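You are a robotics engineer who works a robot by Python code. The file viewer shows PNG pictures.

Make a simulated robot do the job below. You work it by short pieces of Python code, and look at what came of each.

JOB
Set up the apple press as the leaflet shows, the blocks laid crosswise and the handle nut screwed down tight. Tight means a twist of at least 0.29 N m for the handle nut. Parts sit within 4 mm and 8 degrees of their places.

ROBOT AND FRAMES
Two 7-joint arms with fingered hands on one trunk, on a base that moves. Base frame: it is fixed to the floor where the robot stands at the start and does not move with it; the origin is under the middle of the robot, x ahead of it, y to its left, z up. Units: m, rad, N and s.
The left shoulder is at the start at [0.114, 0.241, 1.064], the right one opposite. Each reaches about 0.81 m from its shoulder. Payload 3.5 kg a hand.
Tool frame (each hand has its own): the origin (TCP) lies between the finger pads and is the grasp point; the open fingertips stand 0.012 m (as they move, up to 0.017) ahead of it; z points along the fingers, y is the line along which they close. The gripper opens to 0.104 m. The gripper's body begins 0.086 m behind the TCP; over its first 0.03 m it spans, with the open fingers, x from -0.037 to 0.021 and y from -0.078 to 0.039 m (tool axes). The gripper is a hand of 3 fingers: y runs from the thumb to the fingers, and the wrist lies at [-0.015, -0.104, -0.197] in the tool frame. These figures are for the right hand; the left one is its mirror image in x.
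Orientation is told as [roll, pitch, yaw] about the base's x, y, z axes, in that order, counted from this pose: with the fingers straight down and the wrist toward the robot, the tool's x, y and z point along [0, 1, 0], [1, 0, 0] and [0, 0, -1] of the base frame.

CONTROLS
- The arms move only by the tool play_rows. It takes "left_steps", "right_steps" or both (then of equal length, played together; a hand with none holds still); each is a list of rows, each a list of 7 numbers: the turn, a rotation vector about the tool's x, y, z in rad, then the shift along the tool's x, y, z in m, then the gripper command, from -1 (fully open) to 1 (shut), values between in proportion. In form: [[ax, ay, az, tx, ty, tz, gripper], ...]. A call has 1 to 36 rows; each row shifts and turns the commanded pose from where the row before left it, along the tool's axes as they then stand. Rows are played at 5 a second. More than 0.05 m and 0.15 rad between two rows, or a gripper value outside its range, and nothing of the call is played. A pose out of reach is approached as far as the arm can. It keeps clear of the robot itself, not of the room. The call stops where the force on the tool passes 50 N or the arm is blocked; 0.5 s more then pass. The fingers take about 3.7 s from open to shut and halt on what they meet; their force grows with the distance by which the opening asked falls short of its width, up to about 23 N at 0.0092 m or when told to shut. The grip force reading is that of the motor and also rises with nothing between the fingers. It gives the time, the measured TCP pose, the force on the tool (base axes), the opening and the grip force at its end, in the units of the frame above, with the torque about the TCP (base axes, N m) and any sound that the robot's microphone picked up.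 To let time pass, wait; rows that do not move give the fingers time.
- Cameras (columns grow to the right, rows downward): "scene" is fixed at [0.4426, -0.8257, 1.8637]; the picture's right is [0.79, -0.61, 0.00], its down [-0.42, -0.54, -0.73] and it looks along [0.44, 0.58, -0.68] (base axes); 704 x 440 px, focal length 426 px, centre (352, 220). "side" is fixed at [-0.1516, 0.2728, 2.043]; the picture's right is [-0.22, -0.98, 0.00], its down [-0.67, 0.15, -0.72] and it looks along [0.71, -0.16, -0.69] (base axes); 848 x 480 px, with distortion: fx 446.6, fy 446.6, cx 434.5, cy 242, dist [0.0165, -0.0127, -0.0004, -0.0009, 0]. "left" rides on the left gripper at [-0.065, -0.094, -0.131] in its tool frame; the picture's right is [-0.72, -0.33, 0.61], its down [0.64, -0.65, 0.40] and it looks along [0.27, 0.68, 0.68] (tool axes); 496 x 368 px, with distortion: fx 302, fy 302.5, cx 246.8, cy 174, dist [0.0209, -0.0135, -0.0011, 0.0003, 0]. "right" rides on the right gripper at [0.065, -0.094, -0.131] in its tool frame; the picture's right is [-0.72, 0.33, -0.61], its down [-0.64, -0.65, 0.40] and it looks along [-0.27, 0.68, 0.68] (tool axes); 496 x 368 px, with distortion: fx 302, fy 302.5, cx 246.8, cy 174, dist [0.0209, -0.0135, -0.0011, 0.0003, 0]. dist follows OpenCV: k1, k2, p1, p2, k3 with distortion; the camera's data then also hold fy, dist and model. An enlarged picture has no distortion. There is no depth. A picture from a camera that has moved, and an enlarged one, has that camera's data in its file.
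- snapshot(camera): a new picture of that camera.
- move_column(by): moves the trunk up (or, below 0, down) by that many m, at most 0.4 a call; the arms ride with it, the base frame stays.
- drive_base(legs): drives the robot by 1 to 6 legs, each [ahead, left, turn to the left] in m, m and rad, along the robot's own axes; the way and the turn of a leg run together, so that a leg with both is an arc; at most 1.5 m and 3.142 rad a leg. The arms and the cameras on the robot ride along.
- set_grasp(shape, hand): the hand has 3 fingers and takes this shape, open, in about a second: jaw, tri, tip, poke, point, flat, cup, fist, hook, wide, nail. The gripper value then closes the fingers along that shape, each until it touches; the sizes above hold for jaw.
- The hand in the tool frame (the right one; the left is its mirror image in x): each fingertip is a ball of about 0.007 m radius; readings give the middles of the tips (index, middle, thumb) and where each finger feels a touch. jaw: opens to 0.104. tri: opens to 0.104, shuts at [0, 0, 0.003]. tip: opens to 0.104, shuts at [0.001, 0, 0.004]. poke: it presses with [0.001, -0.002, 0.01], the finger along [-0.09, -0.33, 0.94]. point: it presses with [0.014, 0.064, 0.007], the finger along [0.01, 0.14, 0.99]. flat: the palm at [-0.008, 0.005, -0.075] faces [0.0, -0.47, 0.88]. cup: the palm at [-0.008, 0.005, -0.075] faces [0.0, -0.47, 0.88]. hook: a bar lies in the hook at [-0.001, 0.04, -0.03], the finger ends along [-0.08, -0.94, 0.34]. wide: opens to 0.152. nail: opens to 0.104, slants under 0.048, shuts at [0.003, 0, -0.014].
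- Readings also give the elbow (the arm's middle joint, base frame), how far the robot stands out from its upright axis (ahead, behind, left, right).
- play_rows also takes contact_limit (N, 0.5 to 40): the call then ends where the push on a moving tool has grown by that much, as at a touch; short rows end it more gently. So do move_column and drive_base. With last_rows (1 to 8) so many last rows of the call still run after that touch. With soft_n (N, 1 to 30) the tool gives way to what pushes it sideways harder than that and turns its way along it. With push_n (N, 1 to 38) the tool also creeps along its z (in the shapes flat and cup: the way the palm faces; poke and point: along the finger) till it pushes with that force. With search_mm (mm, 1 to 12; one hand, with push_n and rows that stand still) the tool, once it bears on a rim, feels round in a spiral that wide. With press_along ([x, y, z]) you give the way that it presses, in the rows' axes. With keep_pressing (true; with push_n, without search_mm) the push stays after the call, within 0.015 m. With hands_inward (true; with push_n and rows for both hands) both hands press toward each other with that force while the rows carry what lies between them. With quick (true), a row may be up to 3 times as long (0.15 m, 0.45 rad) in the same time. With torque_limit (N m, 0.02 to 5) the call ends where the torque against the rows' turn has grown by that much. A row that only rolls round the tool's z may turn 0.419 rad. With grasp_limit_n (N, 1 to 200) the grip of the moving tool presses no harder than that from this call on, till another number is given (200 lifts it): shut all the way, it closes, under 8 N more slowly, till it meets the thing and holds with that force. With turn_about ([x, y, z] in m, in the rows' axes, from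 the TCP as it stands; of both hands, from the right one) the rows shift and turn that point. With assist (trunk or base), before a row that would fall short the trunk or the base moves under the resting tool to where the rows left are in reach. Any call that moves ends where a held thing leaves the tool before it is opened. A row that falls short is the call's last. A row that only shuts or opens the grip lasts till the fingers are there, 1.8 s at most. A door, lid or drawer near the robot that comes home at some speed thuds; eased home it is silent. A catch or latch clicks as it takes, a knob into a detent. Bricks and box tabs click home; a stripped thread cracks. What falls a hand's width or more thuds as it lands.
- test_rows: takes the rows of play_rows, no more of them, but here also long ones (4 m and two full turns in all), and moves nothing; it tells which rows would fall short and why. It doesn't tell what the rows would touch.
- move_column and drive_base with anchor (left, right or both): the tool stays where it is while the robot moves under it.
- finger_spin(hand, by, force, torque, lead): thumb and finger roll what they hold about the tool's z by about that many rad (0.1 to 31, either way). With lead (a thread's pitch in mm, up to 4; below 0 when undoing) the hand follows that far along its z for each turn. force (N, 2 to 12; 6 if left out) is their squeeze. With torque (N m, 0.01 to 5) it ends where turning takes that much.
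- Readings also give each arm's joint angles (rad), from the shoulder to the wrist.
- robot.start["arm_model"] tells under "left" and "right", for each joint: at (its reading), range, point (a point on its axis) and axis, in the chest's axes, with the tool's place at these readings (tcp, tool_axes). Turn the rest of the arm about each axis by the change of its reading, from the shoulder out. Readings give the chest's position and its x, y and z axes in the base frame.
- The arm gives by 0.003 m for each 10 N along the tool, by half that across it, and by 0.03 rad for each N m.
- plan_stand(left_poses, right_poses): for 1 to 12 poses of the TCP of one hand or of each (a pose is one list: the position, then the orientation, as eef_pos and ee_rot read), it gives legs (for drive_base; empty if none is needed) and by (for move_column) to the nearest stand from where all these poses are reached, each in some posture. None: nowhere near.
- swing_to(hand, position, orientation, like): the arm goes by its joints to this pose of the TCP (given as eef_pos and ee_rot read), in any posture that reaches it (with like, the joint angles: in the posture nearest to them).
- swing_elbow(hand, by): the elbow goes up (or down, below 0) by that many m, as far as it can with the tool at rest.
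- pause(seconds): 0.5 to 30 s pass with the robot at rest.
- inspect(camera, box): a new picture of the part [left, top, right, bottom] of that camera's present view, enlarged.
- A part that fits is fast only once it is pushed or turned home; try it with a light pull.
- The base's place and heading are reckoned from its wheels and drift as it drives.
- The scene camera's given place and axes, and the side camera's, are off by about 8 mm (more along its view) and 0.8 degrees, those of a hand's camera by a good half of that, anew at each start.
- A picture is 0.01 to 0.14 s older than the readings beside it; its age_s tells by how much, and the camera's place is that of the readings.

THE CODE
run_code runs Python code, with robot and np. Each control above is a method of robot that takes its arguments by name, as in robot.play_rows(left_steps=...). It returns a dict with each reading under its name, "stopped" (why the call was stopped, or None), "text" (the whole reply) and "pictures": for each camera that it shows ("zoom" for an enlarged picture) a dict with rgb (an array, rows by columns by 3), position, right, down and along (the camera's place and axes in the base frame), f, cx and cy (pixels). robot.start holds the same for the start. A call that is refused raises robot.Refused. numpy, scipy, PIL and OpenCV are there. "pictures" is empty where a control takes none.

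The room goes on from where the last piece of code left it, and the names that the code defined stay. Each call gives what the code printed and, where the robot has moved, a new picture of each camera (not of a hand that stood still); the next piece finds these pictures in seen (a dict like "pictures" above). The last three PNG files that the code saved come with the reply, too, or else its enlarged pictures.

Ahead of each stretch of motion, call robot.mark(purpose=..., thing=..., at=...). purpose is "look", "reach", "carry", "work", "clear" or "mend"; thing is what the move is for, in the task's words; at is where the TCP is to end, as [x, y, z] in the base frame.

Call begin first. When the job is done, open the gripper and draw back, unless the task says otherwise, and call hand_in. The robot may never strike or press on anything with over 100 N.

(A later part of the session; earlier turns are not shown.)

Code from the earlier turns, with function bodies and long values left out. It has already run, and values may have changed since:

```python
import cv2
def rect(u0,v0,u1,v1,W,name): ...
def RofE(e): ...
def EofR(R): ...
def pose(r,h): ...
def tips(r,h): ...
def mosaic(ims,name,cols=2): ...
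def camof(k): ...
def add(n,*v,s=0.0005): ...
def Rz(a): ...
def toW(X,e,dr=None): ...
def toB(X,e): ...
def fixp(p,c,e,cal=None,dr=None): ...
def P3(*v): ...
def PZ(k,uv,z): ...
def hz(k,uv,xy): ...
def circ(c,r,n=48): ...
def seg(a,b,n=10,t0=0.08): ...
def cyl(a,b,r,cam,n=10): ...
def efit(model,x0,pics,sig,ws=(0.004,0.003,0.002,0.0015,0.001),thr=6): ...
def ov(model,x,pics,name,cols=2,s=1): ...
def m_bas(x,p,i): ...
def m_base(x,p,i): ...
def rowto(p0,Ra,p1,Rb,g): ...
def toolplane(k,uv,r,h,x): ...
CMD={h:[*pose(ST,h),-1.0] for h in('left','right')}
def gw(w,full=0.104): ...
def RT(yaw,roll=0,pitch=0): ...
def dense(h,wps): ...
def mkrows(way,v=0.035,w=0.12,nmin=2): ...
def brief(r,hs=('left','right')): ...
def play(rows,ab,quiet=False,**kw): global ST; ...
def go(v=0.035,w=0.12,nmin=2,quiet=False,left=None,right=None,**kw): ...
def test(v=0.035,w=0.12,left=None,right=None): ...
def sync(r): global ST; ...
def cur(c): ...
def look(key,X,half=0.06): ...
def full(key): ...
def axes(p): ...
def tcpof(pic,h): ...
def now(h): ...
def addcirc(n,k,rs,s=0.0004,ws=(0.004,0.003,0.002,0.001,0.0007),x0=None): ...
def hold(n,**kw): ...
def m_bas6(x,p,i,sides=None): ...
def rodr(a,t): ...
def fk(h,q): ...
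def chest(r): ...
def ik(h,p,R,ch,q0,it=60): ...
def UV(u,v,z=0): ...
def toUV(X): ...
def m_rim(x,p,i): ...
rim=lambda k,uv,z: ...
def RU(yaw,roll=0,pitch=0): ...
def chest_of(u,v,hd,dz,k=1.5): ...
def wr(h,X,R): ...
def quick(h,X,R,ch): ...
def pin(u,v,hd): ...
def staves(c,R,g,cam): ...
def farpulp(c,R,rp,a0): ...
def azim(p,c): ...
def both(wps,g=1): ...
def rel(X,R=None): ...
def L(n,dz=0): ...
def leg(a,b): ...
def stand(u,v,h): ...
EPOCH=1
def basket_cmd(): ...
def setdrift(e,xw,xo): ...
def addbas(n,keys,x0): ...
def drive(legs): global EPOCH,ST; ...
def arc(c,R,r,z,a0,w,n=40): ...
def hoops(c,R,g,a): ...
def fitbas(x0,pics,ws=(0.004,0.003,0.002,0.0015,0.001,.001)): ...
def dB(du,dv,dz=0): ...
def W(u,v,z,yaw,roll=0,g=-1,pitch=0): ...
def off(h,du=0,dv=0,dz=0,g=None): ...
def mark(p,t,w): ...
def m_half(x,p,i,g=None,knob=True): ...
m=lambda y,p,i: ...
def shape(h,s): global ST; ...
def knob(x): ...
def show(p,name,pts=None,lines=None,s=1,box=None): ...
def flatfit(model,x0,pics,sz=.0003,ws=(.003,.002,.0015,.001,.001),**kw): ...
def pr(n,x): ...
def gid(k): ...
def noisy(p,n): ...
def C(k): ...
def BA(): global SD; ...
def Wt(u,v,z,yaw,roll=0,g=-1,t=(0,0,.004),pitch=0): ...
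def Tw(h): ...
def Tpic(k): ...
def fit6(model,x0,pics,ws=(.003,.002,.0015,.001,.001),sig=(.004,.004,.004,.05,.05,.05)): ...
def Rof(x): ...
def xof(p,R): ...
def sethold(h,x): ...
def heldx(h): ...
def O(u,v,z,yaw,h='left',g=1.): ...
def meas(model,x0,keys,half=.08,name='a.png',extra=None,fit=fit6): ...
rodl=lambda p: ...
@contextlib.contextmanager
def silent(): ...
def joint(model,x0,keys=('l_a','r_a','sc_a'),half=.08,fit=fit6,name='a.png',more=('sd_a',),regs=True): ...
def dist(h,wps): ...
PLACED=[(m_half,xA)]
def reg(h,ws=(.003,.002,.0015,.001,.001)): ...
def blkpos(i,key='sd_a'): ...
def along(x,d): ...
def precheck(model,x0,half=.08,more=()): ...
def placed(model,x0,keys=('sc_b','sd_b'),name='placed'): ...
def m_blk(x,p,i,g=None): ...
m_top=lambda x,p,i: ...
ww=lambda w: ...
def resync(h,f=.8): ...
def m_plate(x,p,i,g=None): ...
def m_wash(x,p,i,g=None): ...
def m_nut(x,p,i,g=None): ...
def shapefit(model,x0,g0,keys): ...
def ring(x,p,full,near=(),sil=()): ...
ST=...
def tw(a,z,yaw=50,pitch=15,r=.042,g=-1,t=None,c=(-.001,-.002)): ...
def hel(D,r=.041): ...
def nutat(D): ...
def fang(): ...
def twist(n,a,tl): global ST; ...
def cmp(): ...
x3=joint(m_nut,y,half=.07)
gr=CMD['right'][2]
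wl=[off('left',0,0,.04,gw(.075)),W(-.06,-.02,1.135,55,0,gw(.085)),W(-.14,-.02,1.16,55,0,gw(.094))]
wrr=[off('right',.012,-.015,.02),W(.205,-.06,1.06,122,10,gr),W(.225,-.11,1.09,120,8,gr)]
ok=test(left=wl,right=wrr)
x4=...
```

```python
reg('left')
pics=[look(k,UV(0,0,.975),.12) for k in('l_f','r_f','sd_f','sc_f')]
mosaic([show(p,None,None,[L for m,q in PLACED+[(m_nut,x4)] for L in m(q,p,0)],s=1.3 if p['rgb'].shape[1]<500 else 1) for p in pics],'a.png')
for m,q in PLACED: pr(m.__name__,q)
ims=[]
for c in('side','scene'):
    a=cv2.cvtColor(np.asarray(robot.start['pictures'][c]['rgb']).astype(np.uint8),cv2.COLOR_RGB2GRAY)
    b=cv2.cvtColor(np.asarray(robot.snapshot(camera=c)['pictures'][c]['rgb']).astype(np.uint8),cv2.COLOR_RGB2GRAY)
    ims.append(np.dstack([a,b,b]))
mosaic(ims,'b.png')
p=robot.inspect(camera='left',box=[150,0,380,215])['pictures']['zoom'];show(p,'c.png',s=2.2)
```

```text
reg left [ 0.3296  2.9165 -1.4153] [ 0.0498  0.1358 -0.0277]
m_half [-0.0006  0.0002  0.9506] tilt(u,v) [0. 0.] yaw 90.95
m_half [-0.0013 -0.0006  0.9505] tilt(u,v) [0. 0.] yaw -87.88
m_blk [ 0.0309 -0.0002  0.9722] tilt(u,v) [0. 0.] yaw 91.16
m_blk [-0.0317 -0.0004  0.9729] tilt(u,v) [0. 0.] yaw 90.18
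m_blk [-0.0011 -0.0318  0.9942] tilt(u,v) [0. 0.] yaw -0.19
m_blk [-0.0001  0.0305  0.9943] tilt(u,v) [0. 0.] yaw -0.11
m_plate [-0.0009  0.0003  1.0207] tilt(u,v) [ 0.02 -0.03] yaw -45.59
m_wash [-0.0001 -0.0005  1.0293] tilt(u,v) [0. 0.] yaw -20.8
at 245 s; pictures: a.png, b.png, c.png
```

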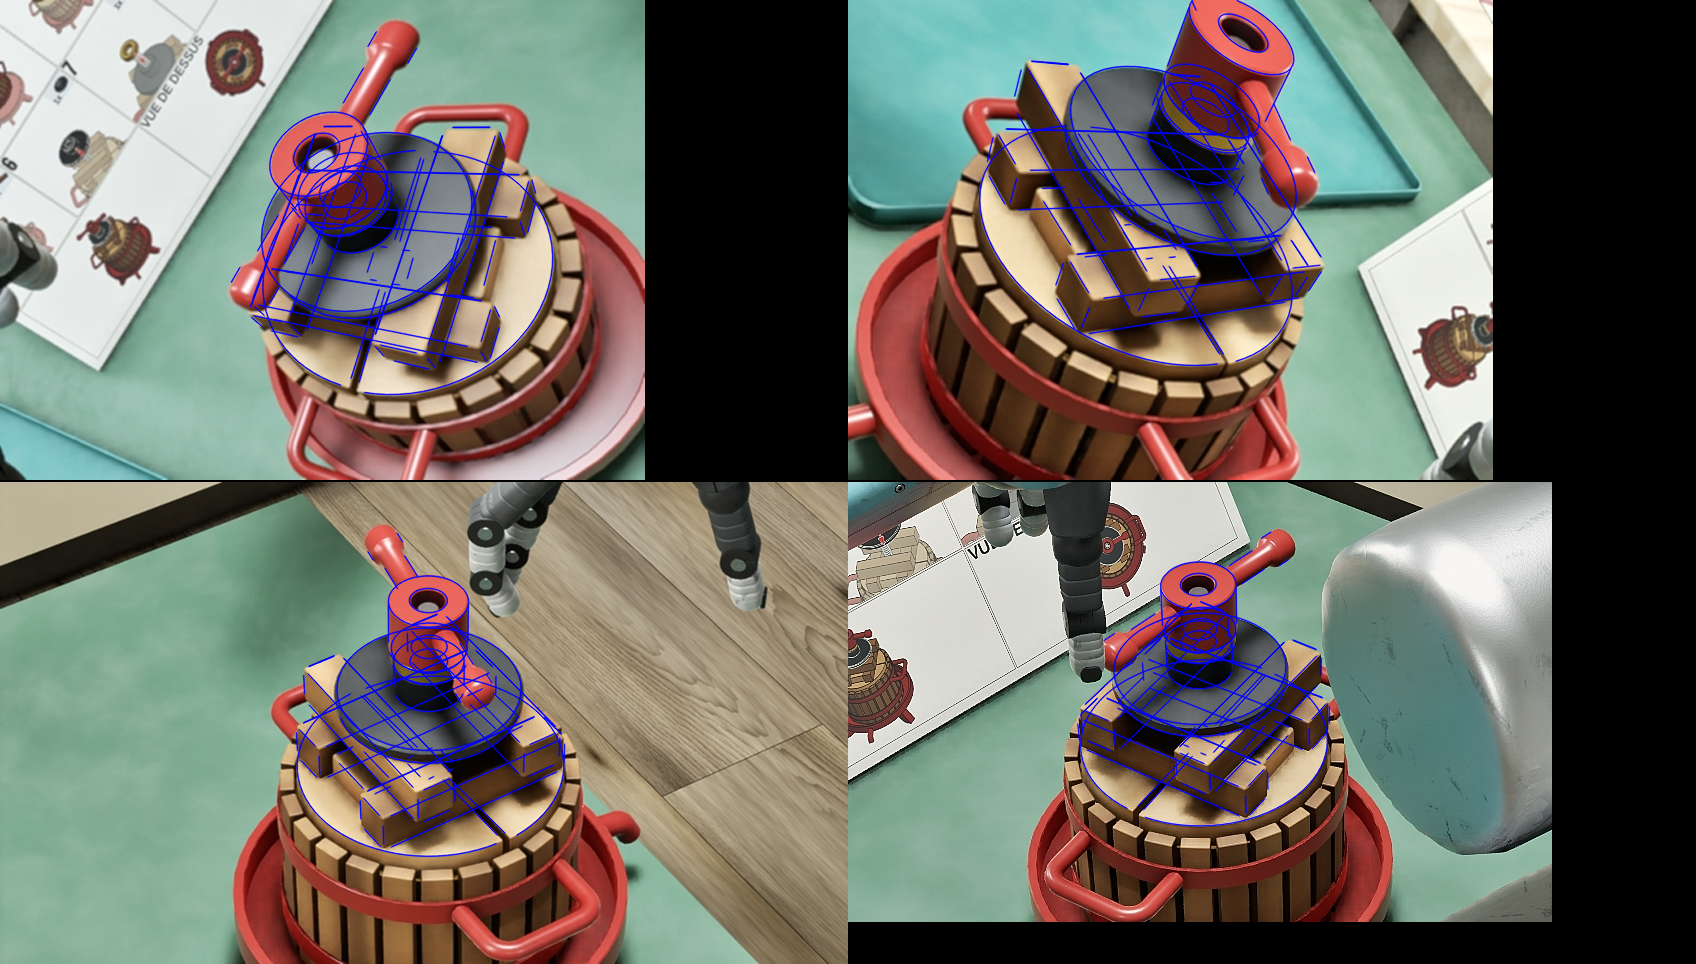

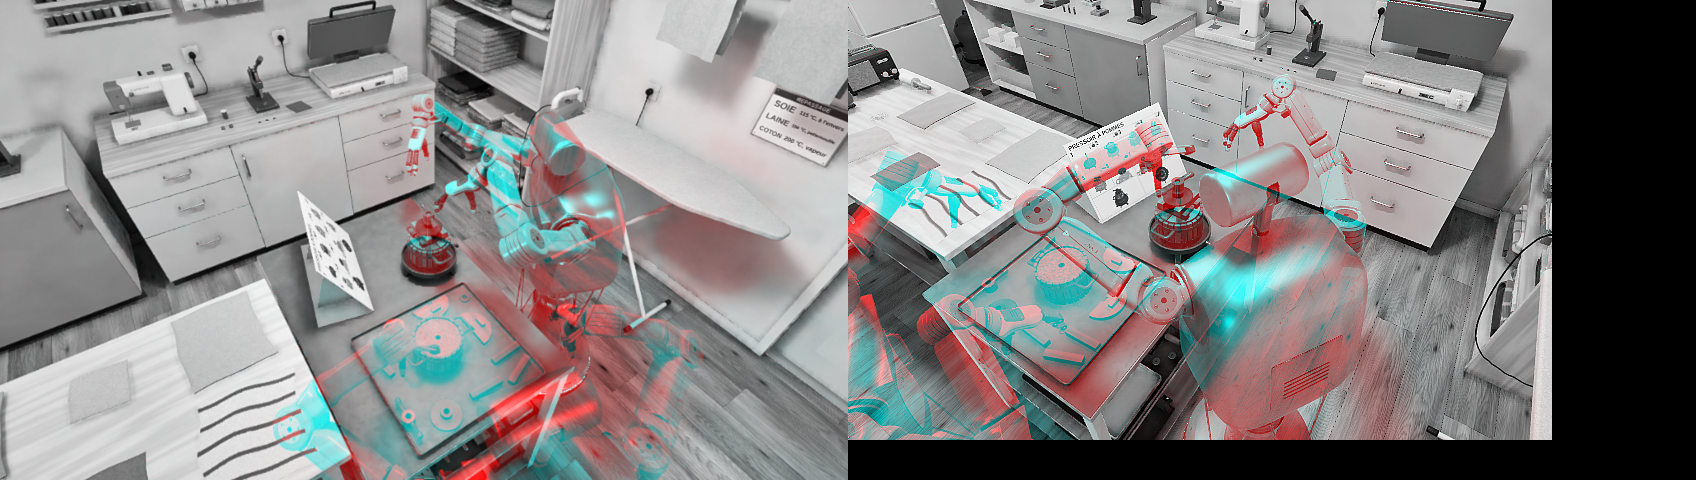

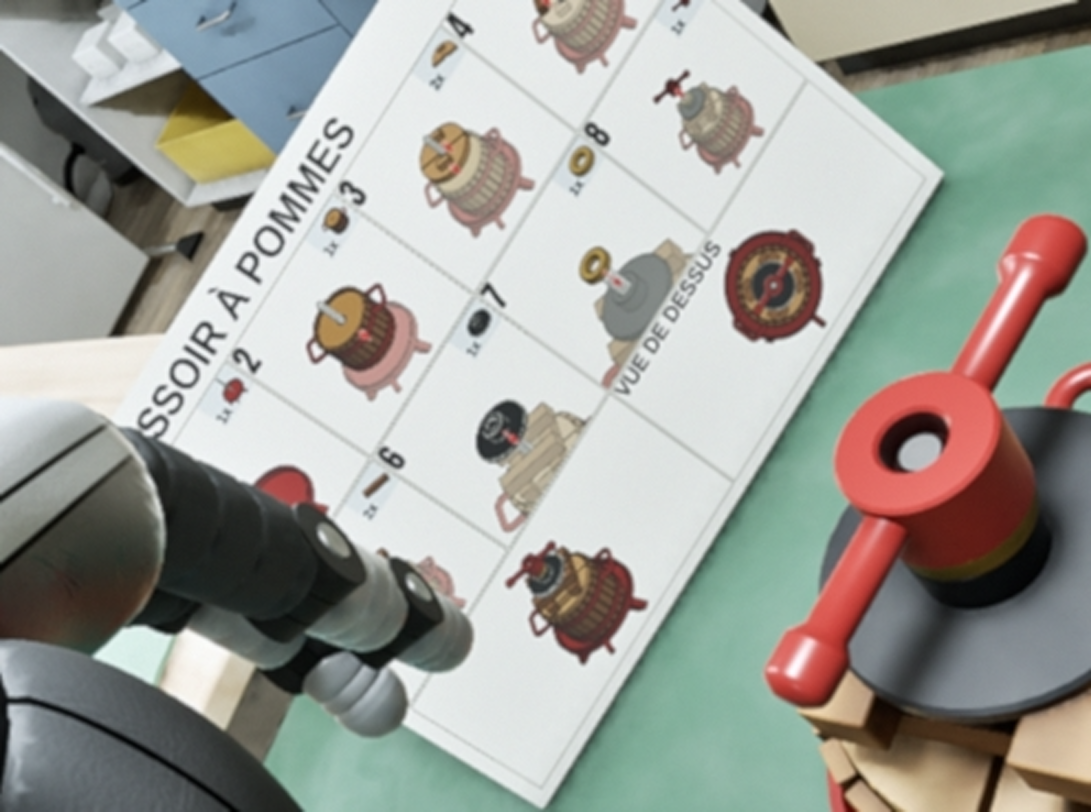

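Request:
hand_in()

```text
Handed in.
```

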